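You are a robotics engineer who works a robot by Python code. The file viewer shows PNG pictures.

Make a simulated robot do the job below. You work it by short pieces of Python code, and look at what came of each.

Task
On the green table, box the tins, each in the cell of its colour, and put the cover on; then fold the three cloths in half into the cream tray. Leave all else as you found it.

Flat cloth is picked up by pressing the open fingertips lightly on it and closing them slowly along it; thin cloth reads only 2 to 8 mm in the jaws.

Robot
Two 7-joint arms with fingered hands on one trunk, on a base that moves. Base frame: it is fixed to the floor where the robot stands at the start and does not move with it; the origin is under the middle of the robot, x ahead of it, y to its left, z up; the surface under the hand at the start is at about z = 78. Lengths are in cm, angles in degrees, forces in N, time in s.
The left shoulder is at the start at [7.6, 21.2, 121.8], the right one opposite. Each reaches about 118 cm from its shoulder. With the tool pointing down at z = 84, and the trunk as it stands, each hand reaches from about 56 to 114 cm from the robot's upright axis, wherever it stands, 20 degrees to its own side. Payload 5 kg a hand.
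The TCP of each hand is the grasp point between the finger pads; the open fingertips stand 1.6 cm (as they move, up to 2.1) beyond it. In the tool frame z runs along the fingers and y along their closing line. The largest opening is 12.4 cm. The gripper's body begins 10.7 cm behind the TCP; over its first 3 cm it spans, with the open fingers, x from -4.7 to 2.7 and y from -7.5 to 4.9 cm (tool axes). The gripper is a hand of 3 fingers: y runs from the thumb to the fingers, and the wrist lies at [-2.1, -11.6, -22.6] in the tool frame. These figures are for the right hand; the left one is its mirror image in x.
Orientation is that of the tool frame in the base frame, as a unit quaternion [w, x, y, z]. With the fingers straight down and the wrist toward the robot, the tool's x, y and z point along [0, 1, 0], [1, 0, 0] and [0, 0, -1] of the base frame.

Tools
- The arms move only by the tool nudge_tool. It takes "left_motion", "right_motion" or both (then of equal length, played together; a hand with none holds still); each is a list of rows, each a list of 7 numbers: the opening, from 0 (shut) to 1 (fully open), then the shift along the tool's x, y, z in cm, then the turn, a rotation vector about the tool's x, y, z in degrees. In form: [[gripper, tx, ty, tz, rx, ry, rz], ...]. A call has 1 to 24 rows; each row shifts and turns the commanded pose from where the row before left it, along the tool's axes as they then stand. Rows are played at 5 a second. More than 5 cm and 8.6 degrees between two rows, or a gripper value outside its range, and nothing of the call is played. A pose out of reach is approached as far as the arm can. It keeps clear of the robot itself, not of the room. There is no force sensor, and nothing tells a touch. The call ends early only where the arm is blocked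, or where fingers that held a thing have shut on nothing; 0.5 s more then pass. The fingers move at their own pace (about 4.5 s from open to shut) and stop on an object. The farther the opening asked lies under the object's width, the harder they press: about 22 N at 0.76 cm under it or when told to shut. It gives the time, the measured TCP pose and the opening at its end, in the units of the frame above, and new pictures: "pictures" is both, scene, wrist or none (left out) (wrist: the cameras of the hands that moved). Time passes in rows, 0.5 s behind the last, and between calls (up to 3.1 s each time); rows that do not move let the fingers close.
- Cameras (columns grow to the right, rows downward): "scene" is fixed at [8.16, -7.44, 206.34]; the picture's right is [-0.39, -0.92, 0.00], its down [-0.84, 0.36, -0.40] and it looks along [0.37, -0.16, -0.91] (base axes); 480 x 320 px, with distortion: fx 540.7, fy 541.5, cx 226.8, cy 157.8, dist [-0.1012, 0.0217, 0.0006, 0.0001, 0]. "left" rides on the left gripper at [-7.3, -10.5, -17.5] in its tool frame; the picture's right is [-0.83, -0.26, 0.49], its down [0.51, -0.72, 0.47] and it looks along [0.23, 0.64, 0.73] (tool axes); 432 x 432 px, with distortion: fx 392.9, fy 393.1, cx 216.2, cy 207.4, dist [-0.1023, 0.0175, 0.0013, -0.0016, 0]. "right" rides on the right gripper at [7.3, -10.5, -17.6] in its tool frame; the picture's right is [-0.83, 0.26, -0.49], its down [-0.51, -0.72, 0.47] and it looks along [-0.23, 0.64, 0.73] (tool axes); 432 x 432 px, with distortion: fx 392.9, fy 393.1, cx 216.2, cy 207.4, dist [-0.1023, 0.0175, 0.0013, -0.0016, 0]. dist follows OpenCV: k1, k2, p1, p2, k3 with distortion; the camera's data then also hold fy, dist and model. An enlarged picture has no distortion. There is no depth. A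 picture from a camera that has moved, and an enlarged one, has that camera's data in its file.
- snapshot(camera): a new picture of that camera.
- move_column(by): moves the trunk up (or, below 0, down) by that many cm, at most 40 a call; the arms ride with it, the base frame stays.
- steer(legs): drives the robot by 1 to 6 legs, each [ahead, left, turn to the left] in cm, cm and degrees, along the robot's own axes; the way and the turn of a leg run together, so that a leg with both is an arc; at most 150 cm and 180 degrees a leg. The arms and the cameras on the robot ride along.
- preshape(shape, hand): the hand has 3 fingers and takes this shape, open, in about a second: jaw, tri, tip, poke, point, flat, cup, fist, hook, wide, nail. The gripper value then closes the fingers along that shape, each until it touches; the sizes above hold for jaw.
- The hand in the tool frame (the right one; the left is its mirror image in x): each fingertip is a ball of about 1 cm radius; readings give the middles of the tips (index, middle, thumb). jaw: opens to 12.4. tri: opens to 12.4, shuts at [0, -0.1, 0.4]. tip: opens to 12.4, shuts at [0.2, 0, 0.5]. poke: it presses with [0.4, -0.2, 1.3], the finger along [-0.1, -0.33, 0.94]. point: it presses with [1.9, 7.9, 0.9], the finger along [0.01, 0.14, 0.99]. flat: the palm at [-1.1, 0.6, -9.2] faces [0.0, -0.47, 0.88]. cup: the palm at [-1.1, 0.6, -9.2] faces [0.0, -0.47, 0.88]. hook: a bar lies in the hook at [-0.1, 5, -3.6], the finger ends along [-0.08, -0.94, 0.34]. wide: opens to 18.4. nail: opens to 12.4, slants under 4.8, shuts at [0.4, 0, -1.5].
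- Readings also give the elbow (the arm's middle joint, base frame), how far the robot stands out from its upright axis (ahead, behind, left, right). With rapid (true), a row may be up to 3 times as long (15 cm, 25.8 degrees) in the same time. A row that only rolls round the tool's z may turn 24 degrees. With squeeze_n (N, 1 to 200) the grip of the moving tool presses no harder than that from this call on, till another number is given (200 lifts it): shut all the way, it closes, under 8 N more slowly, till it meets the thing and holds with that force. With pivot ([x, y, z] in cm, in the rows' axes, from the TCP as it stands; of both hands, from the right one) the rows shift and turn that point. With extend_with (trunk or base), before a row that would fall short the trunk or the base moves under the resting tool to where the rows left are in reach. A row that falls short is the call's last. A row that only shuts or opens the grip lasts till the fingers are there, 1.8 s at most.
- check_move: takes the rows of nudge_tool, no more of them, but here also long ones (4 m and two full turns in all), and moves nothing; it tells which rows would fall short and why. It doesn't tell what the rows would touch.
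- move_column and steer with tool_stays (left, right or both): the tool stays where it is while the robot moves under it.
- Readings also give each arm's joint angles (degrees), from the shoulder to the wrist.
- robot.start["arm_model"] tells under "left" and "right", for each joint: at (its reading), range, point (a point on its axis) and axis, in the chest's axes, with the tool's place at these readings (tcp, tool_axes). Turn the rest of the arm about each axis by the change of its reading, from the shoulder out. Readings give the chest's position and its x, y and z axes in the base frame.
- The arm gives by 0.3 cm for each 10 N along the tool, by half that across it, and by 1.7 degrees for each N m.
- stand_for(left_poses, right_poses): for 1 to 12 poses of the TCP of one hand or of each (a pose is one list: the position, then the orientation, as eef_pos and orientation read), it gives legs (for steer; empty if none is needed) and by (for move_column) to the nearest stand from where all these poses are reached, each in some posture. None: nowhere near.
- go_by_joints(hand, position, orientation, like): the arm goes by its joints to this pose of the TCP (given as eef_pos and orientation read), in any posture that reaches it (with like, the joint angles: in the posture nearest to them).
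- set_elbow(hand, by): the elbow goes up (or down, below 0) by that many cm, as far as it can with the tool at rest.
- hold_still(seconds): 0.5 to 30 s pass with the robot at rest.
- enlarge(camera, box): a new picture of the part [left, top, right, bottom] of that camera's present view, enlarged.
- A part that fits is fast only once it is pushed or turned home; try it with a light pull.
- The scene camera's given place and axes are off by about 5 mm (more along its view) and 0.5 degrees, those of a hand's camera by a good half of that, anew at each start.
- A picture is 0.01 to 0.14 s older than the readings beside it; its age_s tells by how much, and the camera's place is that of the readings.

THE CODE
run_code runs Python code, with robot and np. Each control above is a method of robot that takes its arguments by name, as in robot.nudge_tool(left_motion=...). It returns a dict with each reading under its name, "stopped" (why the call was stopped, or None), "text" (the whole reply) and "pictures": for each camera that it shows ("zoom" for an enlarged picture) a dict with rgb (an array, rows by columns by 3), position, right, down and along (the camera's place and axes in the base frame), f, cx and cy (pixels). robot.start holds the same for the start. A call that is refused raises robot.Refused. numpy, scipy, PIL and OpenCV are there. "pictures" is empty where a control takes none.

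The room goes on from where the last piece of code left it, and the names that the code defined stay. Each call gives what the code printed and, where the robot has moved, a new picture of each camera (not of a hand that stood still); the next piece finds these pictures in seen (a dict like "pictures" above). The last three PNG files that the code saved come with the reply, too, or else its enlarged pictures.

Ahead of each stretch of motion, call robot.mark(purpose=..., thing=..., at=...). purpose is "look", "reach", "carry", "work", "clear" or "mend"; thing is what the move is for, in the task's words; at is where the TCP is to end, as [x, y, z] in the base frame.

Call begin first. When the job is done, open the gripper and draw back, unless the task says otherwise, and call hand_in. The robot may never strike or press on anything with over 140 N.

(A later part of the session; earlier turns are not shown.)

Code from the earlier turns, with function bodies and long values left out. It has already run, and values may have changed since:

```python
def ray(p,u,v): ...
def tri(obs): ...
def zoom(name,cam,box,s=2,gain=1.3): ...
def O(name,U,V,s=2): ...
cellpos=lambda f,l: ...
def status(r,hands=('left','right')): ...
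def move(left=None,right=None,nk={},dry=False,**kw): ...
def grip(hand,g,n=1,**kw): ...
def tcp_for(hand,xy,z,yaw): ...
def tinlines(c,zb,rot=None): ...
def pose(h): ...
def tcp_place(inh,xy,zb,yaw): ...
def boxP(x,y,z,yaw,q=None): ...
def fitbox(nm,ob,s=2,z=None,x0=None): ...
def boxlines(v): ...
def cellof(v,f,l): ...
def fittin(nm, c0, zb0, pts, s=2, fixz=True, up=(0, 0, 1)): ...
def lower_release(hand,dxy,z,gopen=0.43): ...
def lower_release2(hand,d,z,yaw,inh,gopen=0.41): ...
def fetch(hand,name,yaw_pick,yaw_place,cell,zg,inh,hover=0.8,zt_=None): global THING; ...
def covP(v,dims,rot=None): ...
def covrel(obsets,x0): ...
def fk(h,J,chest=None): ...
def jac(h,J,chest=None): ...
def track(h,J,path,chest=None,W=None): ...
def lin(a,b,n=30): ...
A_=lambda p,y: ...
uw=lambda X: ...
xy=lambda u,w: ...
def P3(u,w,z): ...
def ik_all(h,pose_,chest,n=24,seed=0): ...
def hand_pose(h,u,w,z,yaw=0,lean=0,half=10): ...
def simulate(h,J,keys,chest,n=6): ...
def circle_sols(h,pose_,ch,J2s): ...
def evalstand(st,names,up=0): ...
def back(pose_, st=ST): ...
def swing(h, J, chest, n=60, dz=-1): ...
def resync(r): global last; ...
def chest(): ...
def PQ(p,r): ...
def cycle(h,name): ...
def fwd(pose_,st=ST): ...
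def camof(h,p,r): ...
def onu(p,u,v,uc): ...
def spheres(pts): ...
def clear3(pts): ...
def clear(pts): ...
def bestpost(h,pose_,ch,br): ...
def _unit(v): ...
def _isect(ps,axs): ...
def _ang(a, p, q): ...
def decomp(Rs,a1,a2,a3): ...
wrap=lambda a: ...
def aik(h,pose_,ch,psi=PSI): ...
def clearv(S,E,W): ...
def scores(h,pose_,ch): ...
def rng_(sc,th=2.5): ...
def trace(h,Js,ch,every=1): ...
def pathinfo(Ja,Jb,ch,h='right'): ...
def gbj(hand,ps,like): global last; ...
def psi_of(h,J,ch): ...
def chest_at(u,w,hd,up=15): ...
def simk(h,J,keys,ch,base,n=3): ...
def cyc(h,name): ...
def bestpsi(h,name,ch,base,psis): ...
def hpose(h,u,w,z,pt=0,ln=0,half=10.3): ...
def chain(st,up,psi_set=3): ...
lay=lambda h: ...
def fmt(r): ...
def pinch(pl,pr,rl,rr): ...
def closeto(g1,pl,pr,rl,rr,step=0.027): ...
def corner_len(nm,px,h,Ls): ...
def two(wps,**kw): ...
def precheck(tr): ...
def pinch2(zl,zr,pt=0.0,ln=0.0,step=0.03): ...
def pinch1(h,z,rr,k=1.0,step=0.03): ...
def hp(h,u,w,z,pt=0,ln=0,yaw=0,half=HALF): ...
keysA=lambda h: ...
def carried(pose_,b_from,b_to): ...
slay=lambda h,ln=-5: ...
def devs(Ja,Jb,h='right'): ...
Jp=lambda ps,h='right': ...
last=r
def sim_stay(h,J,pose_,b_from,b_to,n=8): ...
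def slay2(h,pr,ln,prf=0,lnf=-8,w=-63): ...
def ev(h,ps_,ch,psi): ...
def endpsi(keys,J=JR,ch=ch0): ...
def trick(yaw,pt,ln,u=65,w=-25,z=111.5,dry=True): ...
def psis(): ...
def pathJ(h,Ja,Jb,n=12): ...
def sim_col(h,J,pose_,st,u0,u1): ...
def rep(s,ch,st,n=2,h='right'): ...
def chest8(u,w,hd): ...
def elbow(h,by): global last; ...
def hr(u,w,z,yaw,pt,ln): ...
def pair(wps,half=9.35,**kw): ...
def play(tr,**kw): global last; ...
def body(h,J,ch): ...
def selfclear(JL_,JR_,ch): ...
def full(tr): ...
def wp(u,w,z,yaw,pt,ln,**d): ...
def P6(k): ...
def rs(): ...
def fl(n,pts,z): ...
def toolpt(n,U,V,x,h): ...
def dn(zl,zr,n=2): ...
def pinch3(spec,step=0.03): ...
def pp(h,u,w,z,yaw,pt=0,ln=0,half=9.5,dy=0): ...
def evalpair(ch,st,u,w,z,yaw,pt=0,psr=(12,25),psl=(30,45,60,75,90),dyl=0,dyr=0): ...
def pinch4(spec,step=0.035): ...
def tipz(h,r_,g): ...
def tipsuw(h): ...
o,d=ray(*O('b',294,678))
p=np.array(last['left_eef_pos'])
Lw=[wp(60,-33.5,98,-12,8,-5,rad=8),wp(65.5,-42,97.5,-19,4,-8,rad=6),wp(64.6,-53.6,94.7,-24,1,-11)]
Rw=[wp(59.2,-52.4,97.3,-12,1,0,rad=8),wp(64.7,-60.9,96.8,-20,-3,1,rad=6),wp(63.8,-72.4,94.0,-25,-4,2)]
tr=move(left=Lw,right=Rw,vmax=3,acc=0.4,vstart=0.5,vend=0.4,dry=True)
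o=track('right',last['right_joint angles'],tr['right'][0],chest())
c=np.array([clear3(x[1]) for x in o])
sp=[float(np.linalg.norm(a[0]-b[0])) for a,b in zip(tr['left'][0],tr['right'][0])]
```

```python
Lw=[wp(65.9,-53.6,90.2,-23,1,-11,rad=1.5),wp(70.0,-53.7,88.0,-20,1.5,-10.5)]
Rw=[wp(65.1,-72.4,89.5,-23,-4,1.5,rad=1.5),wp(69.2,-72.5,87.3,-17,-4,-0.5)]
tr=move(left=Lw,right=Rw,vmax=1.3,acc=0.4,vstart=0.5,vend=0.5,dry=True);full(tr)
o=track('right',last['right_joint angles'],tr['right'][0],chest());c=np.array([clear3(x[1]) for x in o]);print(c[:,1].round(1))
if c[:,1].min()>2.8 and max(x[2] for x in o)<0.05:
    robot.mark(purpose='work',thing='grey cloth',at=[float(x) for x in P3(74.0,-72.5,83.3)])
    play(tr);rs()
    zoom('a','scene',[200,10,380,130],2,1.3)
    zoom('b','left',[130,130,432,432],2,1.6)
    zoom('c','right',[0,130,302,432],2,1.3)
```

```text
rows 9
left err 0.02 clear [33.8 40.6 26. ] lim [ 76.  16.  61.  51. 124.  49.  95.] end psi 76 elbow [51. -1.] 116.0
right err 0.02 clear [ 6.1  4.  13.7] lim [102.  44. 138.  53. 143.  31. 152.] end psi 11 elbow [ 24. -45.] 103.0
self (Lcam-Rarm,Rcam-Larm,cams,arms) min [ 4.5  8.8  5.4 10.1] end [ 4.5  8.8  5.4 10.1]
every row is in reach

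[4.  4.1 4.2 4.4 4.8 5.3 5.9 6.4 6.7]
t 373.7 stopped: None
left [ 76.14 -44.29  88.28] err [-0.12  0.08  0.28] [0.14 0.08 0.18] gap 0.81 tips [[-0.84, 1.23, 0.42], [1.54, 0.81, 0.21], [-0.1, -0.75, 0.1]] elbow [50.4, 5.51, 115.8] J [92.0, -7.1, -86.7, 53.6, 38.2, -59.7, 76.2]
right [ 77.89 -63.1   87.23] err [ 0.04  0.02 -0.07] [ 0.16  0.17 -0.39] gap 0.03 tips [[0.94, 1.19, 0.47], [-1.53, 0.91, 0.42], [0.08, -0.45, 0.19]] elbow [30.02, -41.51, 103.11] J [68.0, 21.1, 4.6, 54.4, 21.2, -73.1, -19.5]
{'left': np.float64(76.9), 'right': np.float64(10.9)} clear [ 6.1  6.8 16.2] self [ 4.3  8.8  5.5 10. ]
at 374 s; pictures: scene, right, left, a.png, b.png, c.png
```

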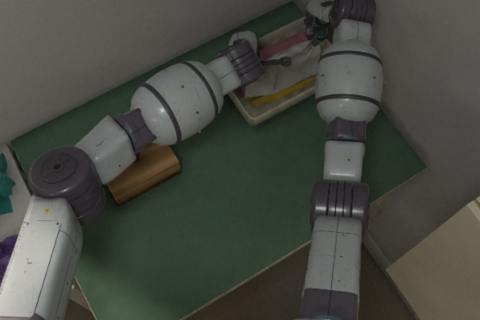

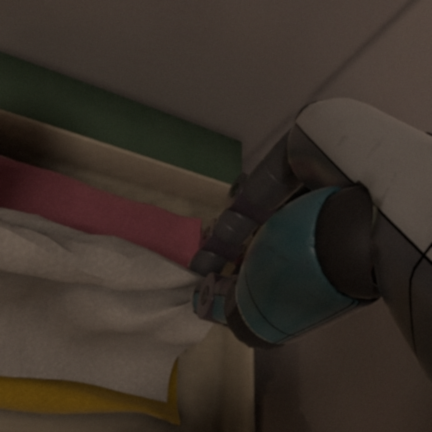

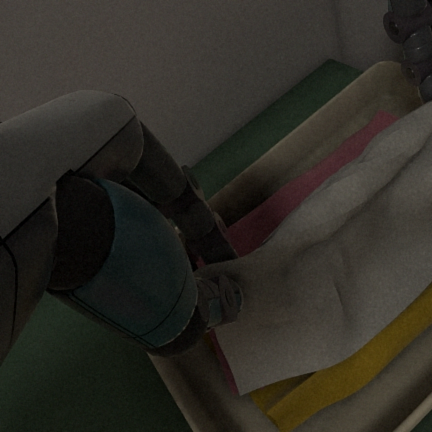

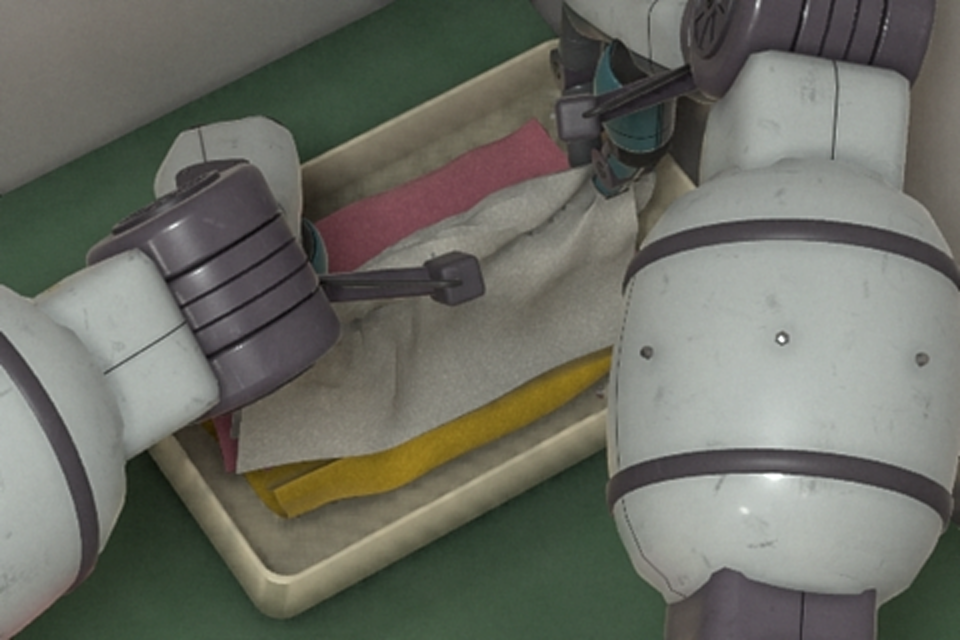

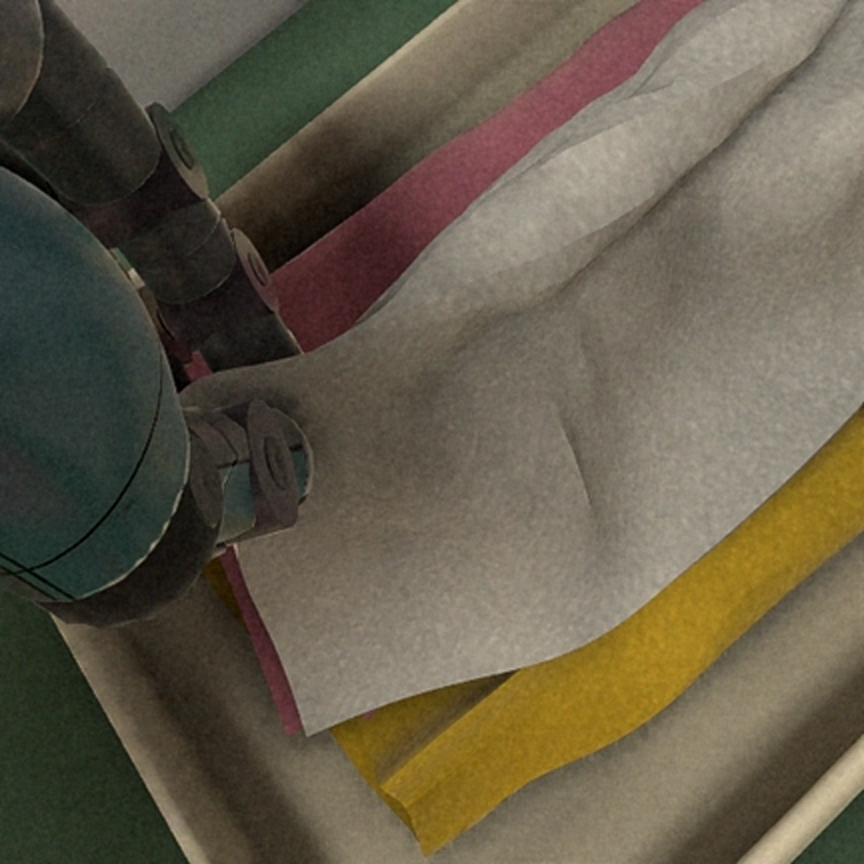

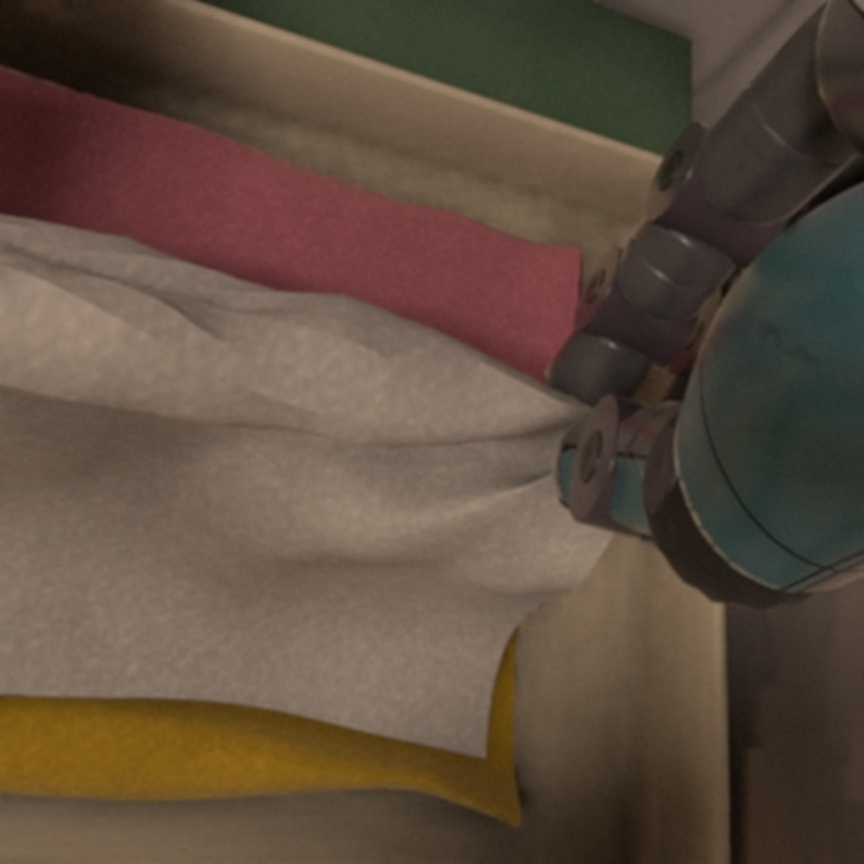

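```python
zoom('e','scene',[230,70,280,110],2,1.6)
zoom('f','scene',[290,25,340,75],2,1.5)
print(fl('a',[(238,471),(400,441),(608,347)],79.5),fl('c',[(487,757),(0,696)],79.5))
```

```text
[(68.6, -49.8), (65.9, -57.9), (65.3, -70.4)] [(63.7, -73.2), (64.1, -62.9)]
at 374 s; pictures: e.png, f.png
```

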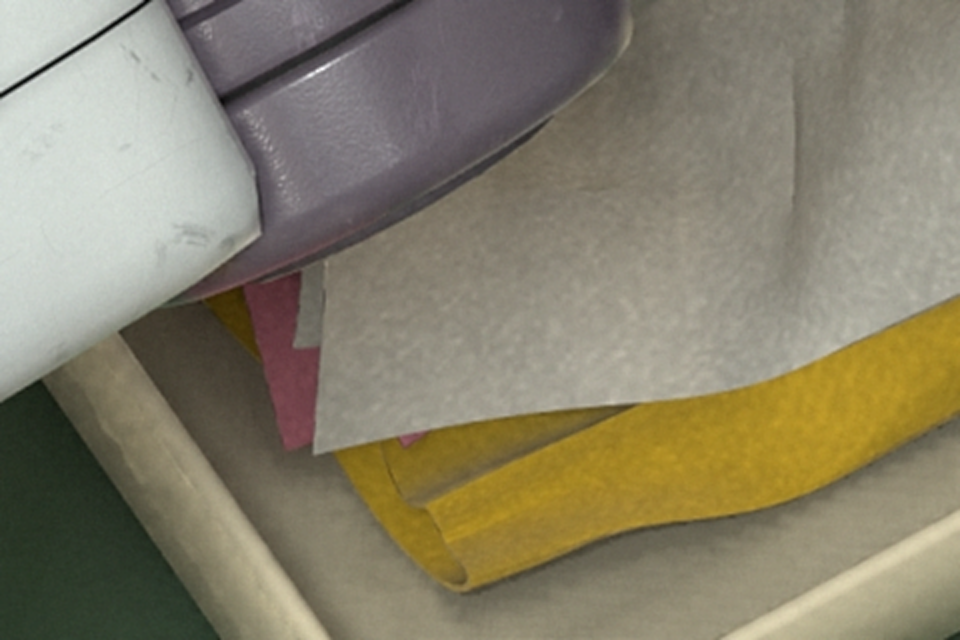

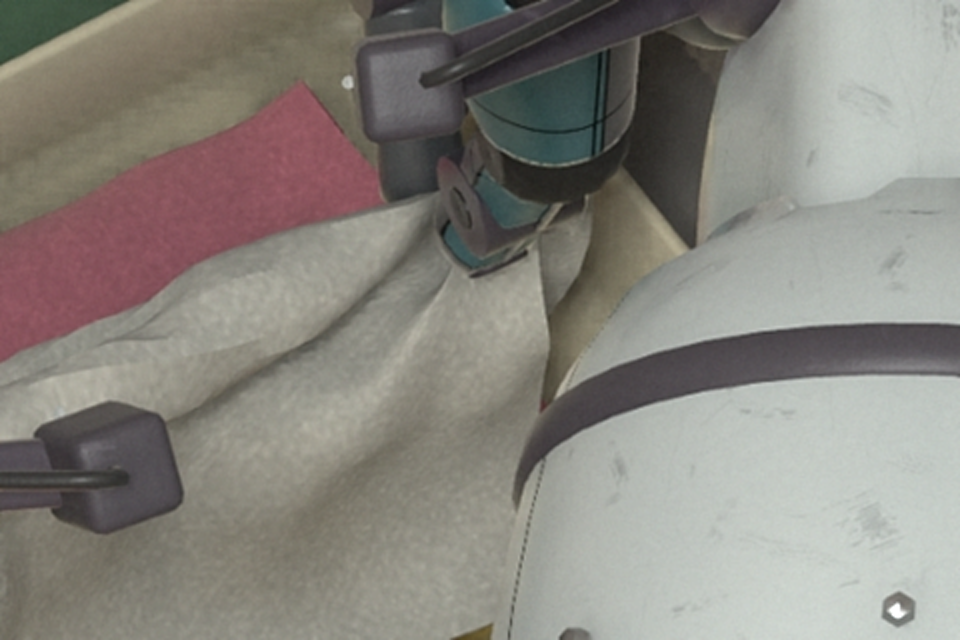

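```python
Lw=[wp(73.0,-53.8,86.0,-17,2,-10,rad=2),wp(75.0,-53.8,83.7,-15,2,-10)]
Rw=[wp(72.5,-72.5,85.3,-12,-4,-2,rad=2),wp(74.5,-72.5,83.0,-9,-3.5,-3)]
tr=move(left=Lw,right=Rw,vmax=1.3,acc=0.4,vstart=0.5,vend=0.4,dry=True);full(tr)
o=track('right',last['right_joint angles'],tr['right'][0],chest())
if max(x[2] for x in o)<0.05:
    play(tr);rs()
    zoom('a','scene',[200,10,380,130],2,1.3)
    zoom('b','left',[130,130,432,432],2,1.6)
    zoom('c','right',[0,130,302,432],2,1.3)
```

```text
rows 7
left err 0.01 clear [32.7 44.6 21.6] lim [ 78.  10.  60.  34. 126.  56.  96.] end psi 76 elbow [47. -5.] 115.0
right err 0.02 clear [ 5.7  7.  16.5] lim [ 93.  42. 143.  31. 140.  43. 139.] end psi 9 elbow [ 29. -45.] 109.0
self (Lcam-Rarm,Rcam-Larm,cams,arms) min [4.3 8.4 4.1 8.7] end [4.6 8.4 4.1 8.7]
every row is in reach

t 375.9 stopped: None
left [ 81.06 -43.76  83.92] err [-0.17  0.07  0.22] [-0.07  0.52  0.02] gap 0.81 tips [[-0.84, 1.23, 0.42], [1.54, 0.81, 0.21], [-0.1, -0.75, 0.1]] elbow [47.69, 1.09, 114.69] J [89.9, -13.2, -85.6, 36.6, 37.5, -53.3, 73.3]
right [ 83.2  -62.4   82.86] err [ 0.09  0.05 -0.14] [0.04 0.19 0.22] gap 0.03 tips [[0.94, 1.19, 0.47], [-1.53, 0.91, 0.42], [0.08, -0.45, 0.19]] elbow [34.9, -40.69, 109.01] J [77.6, 19.0, 1.6, 32.3, 23.7, -60.7, -33.1]
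{'left': np.float64(75.0), 'right': np.float64(9.2)} clear [ 5.6 11.1 21.7] self [4.4 8.5 4.4 8.7]
at 376 s; pictures: scene, right, left, a.png, b.png, c.png
```

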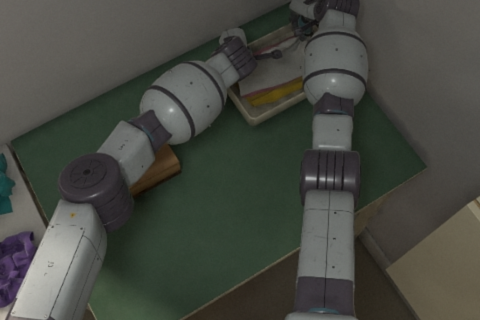

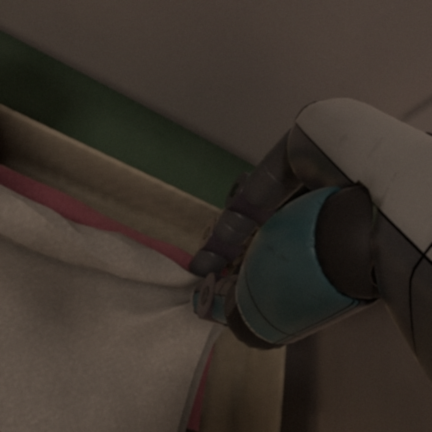

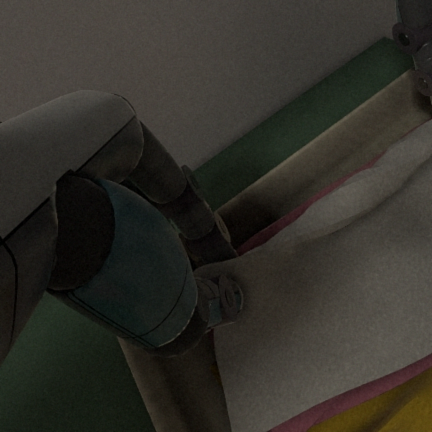

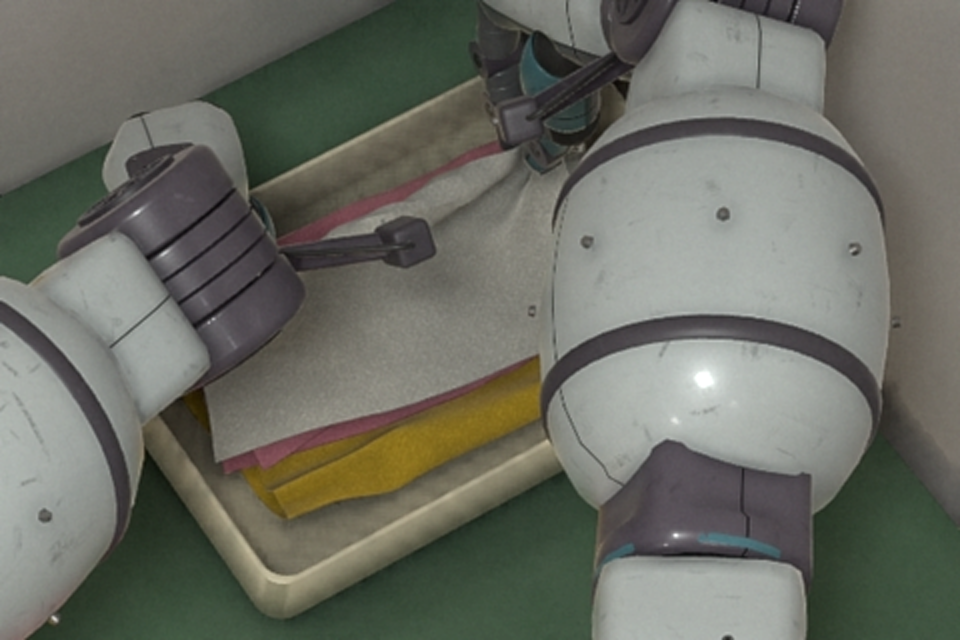

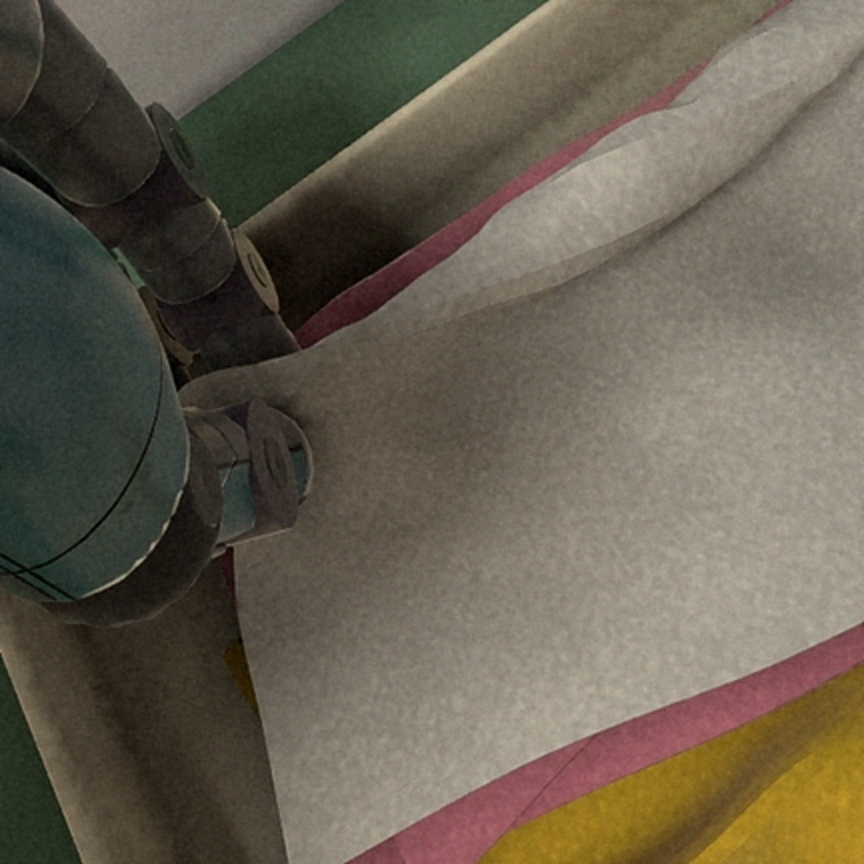

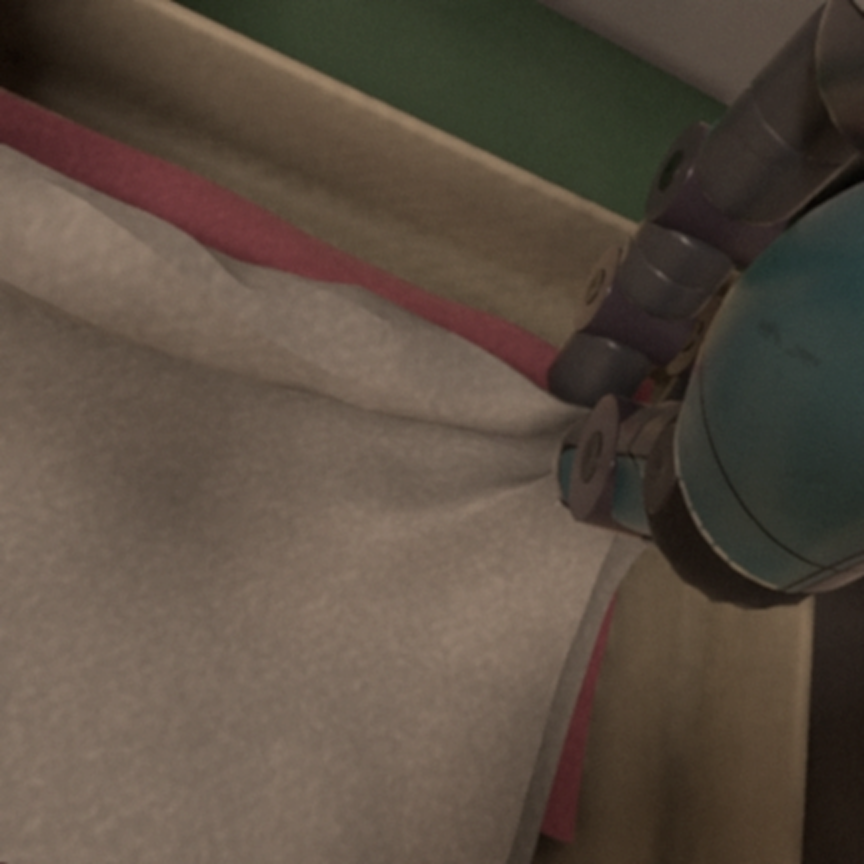

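```python
tr=move(left=[wp(76.2,-54.1,85.0,-15,2,-10,g=0.33)],right=[wp(75.2,-72.6,84.3,-9,-3,-3,g=0.33)],gmax=0.05,dry=True);full(tr)
robot.mark(purpose='clear',thing='grey cloth',at=[float(x) for x in P3(76.2,-54.1,85.0)])
play(tr);rs()
zoom('a','scene',[200,10,380,130],2,1.3)
zoom('b','left',[130,130,432,432],2,1.6)
zoom('c','right',[0,130,302,432],2,1.3)
```

```text
rows 10
left err 0.00 clear [32.4 44.8 21.7] lim [ 79.   8.  61.  31. 125.  62.  99.] end psi 75 elbow [47. -6.] 116.0
right err 0.00 clear [ 5.6 10.9 21.7] lim [ 92.  42. 145.  31. 140.  54. 139.] end psi 9 elbow [ 30. -45.] 109.0
self (Lcam-Rarm,Rcam-Larm,cams,arms) min [4.6 8.3 3.7 8.7] end [4.9 8.3 3.7 9. ]
every row is in reach

t 378.7 stopped: None
left [ 82.32 -43.94  85.22] err [-0.14  0.04  0.22] [-0.17  0.45  0.1 ] gap 3.86 tips [[-0.93, 3.06, 0.46], [1.41, 2.96, 0.49], [0.12, -3.14, 0.32]] elbow [47.3, -0.0, 115.62] J [90.8, -14.6, -84.3, 33.0, 38.7, -52.4, 70.5]
right [ 83.91 -62.39  84.16] err [ 0.09  0.07 -0.14] [-0.28  0.21  0.24] gap 3.86 tips [[0.88, 2.98, 0.55], [-1.55, 3.02, 0.48], [-0.01, -3.08, 0.38]] elbow [35.4, -40.68, 109.69] J [78.7, 18.8, 1.4, 31.9, 23.4, -60.8, -32.9]
{'left': np.float64(74.4), 'right': np.float64(8.9)} clear [ 5.7 11.5 22.8] self [4.7 8.2 3.8 8.8]
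at 379 s; pictures: scene, right, left, a.png, b.png, c.png
```

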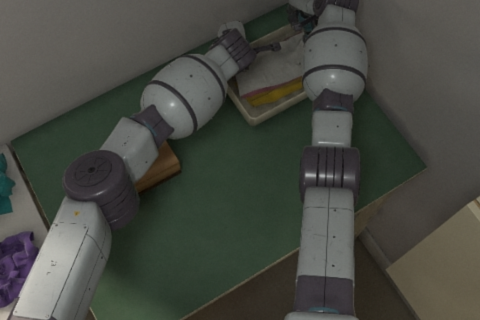

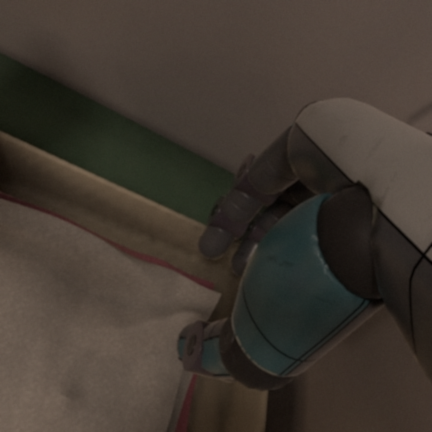

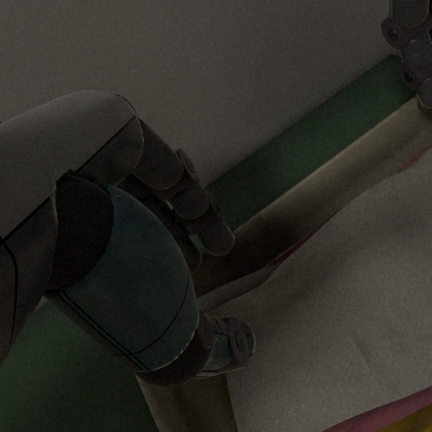

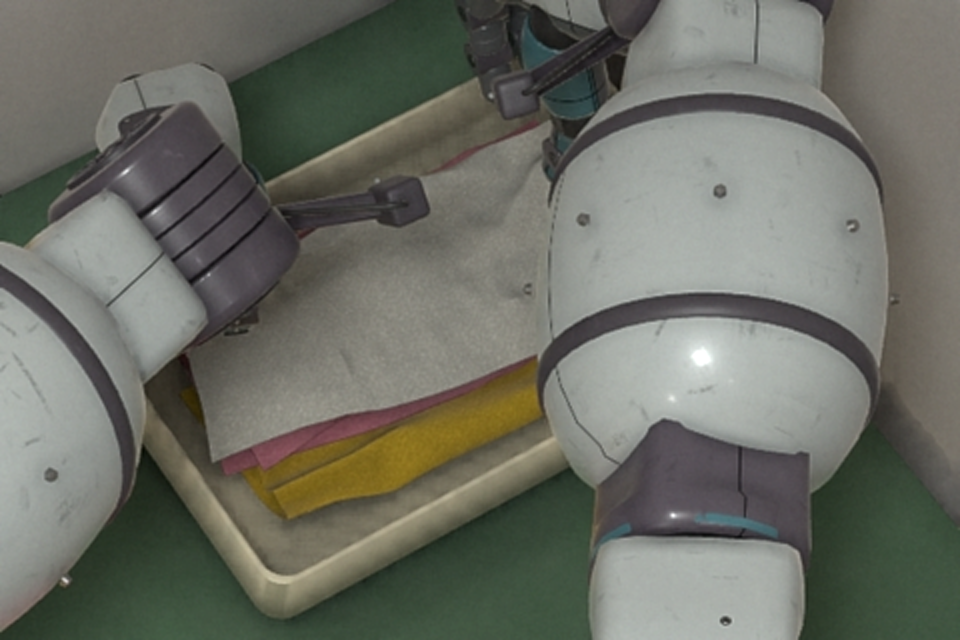

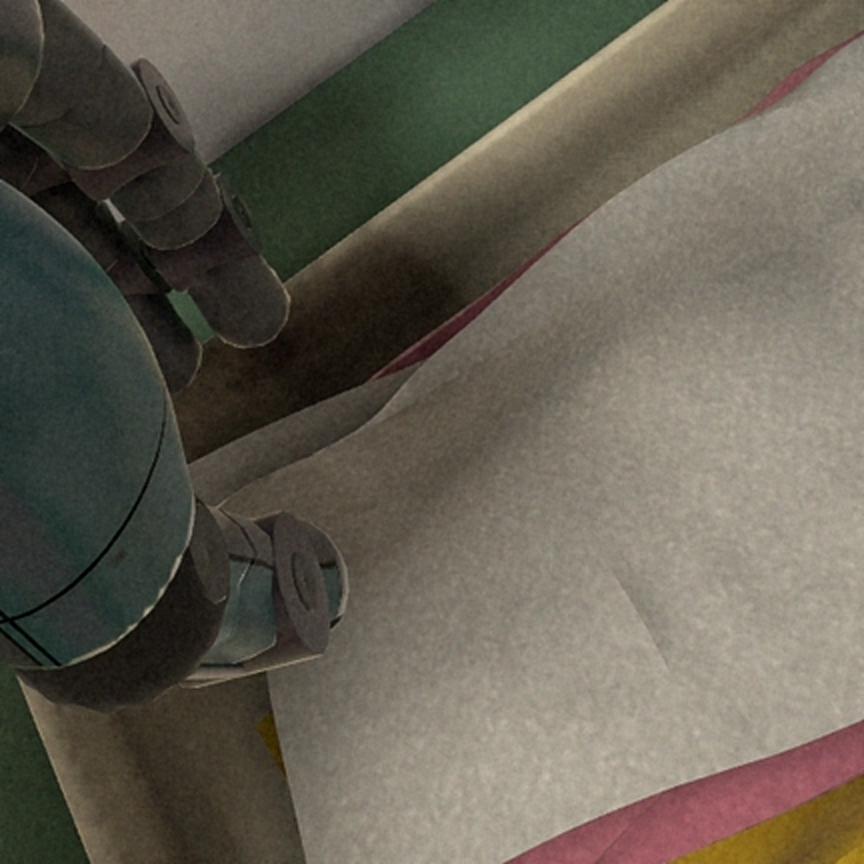

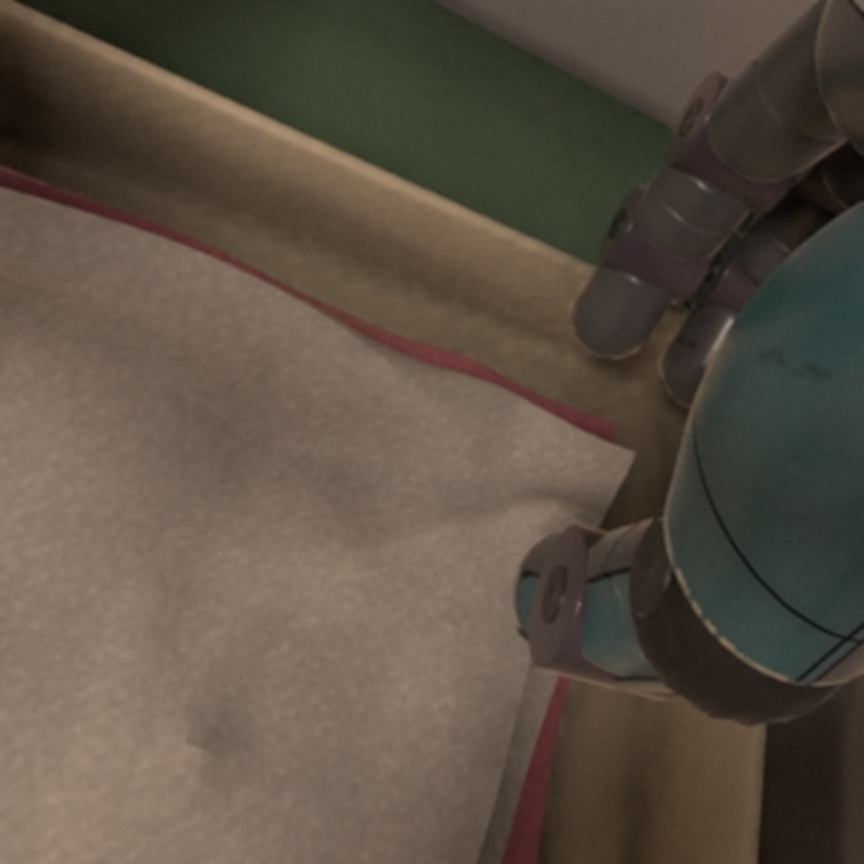

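```python
Lw=[wp(74.5,-52.5,91,-15,4,-10,g=0.5,rad=4),wp(64,-38,95,-16,3,-9,g=0.8,rad=10),wp(51,-22,95,-16,2,-8,g=1.0)]
Rw=[wp(73.6,-71.3,90.3,-11,0,-3,g=0.5,rad=4),wp(64,-58,94.5,-16,0,-4,g=0.8,rad=10),wp(51,-45,94.5,-14,2,-4,g=1.0)]
tr=move(left=Lw,right=Rw,dry=True);full(tr)
o=track('right',last['right_joint angles'],tr['right'][0],chest());c=np.array([clear3(x[1]) for x in o]);print(c[:,1].round(1))
ol=track('left',last['left_joint angles'],tr['left'][0],chest())
if c[:,1].min()>3.5 and max(x[2] for x in o+ol)<0.05:
    robot.mark(purpose='clear',thing='grey cloth',at=[float(x) for x in P3(51,-45,94.5)])
    play(tr);rs()
    zoom('a','scene',[205,10,355,130],2,1.3)
    zoom('e','scene',[290,25,340,80],2,1.5)
    zoom('f','scene',[220,55,275,115],2,1.5)
```

```text
rows 19
left err 0.02 clear [32.6 42.6 23.4] lim [ 77.   9.  59.  19. 126.  22.  71.] end psi 78 elbow [57. 27.] 115.0
right err 0.01 clear [5.7 6.9 8.3] lim [ 93.  38. 142.  22. 141.  17. 140.] end psi 13 elbow [  8. -33.] 87.0
self (Lcam-Rarm,Rcam-Larm,cams,arms) min [4.7 8.3 3.7 9. ] end [10.5 10.9  6.6 16.7]
every row is in reach

[11.  10.6 10.1  9.4  8.8  8.3  7.7  7.2  7.   6.9  7.   7.1  7.5  8.1
  9.1 10.2 11.2 11.8 12. ]
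t 383.0 stopped: None
left [ 53.23 -15.4   95.34] err [-0.15 -0.06  0.34] [0.02 0.1  0.21] gap 12.01 tips [[-0.89, 7.0, 0.44], [1.6, 6.87, 0.54], [-0.03, -7.14, 0.31]] elbow [53.7, 34.3, 115.9] J [91.1, 28.0, -89.5, 125.6, 31.3, -93.1, 101.8]
right [ 56.33 -38.14  94.45] err [ 0.03  0.01 -0.05] [-0.33  0.24  0.02] gap 11.66 tips [[0.8, 6.8, 0.5], [-1.58, 6.97, 0.52], [-0.01, -7.07, 0.35]] elbow [12.09, -31.4, 86.57] J [35.6, 13.7, 5.0, 122.1, 15.2, -98.2, -4.2]
{'left': np.float64(79.5), 'right': np.float64(12.3)} clear [35.1 12.5 11. ] self [10.1 10.7  6.6 16.4]
at 384 s; pictures: scene, right, left, a.png, e.png, f.png
```

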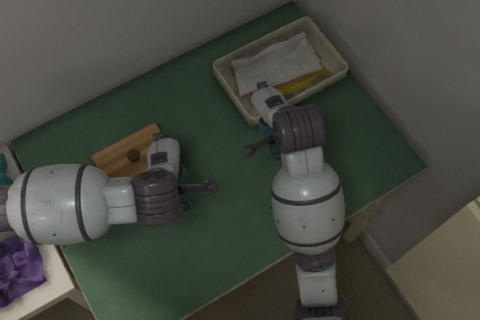

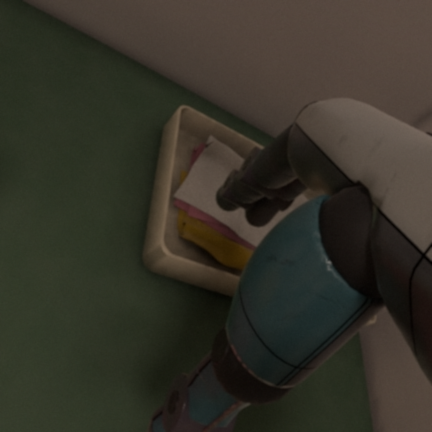

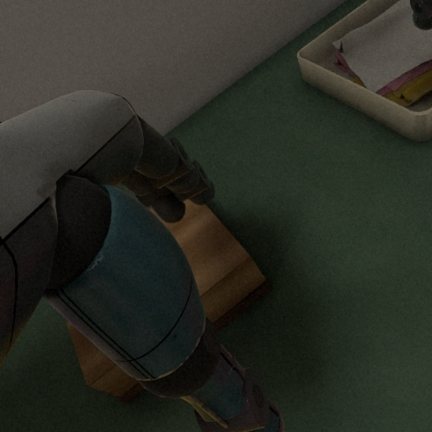

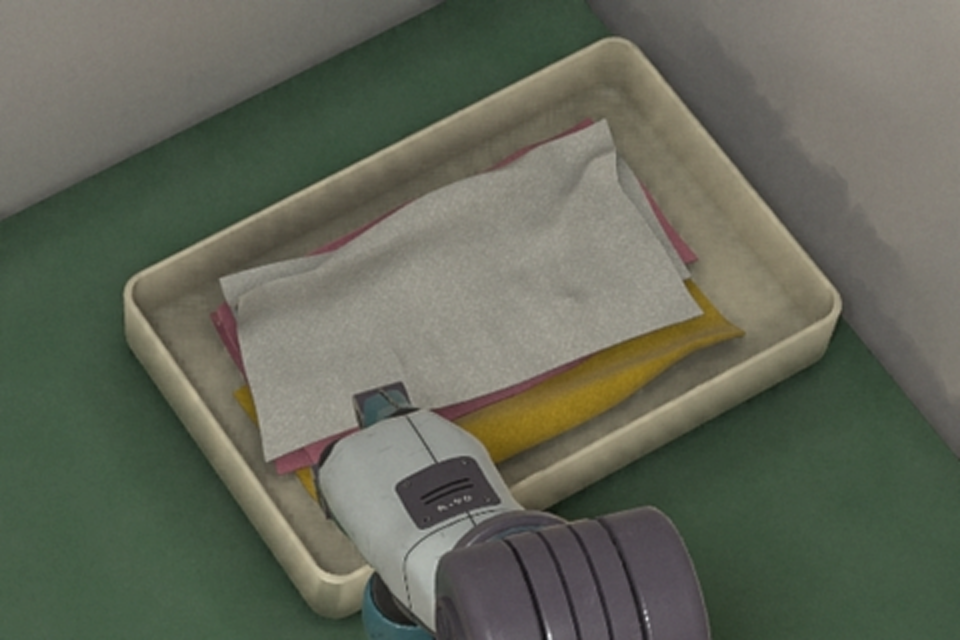

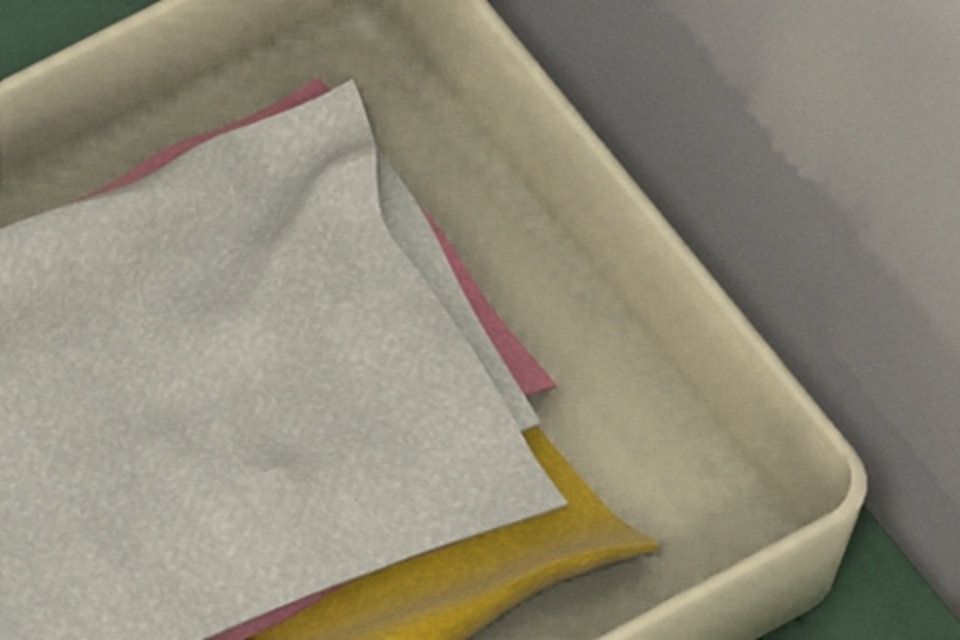

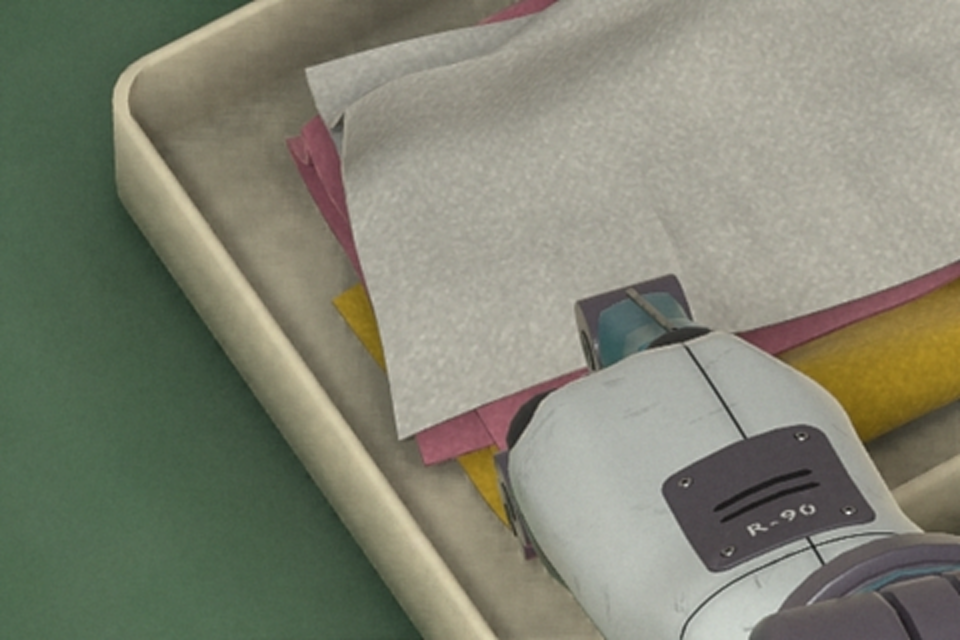

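```python
g=np.array(fl('a',[(266,462),(702,315),(690,277),(606,119),(220,278)],79.6));print('grey upper NL, upper NR, lower NR, fold R, fold L',g.tolist())
print('right corners apart',np.linalg.norm(g[1]-g[2]).round(1),'width R',np.linalg.norm(g[1]-g[3]).round(1),'width L',np.linalg.norm(g[0]-g[4]).round(1),'length',np.linalg.norm(g[0]-g[1]).round(1))
from PIL import Image
s0=robot.start['pictures']['scene']['rgb'];s1=robot.snapshot(camera='scene')['pictures']['scene']['rgb']
im=np.concatenate([s0,s1],0);Image.fromarray(np.clip(im*1.3,0,255).astype(np.uint8)).resize((960,1280),Image.LANCZOS).save('cmp.png')
zoom('b','left',[300,0,432,132],2,2.0)
zoom('e','scene',[80,110,200,215],2,1.4)
```

```text
grey upper NL, upper NR, lower NR, fold R, fold L [[69.7, -48.8], [65.8, -73.3], [68.1, -74.1], [78.9, -75.9], [80.5, -52.5]]
right corners apart 2.4 width R 13.4 width L 11.4 length 24.8
at 387 s; pictures: cmp.png, b.png, e.png
```

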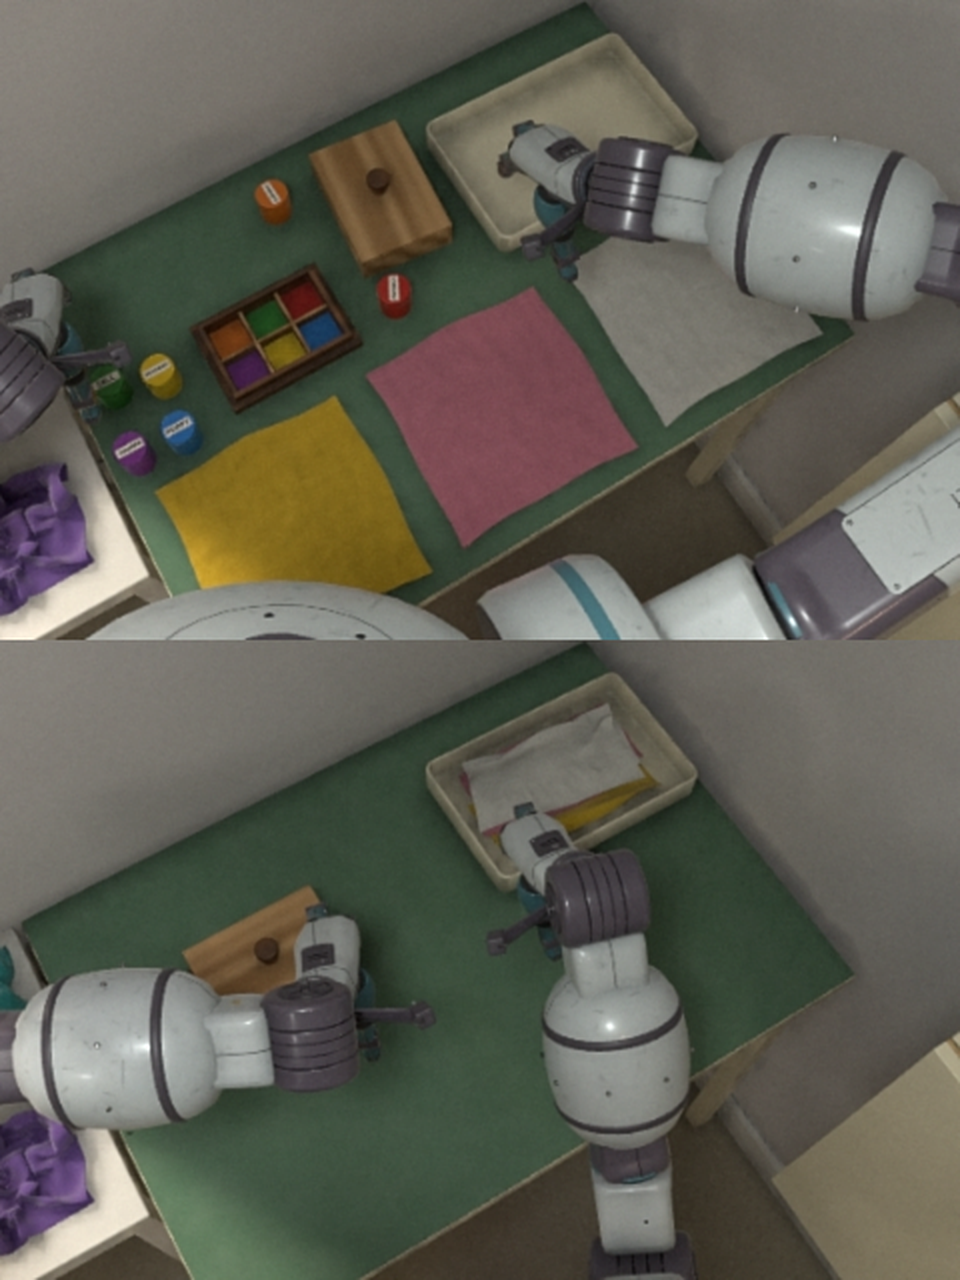

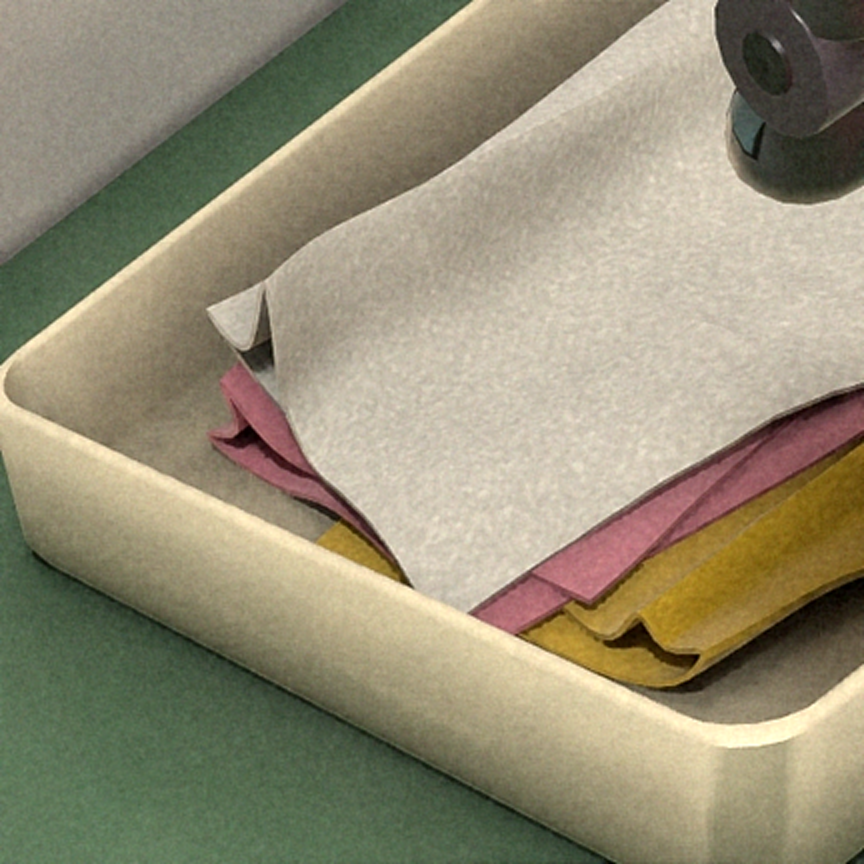

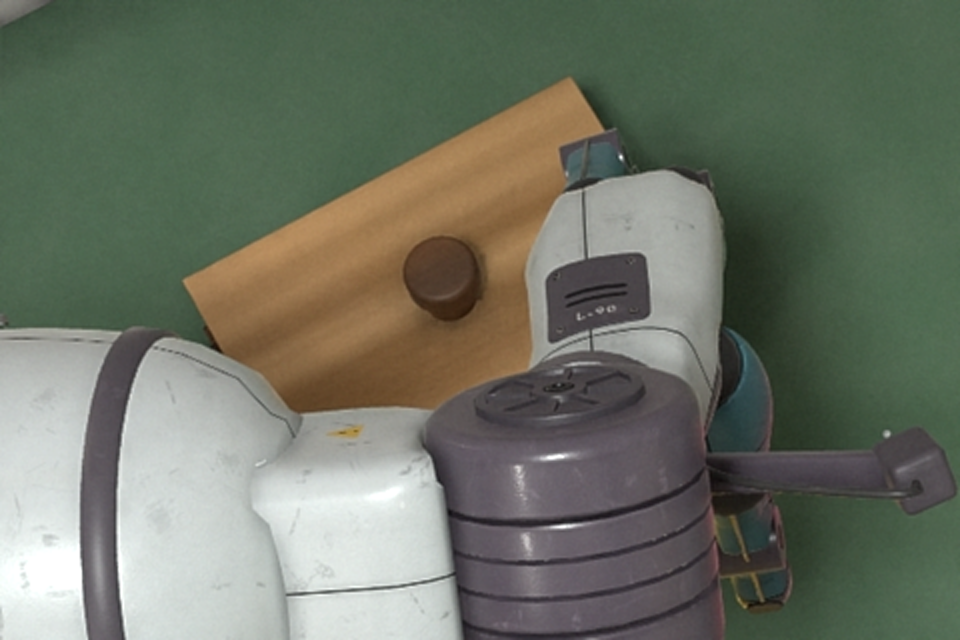

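Request:
hand_in()

```text
Handed in.
```

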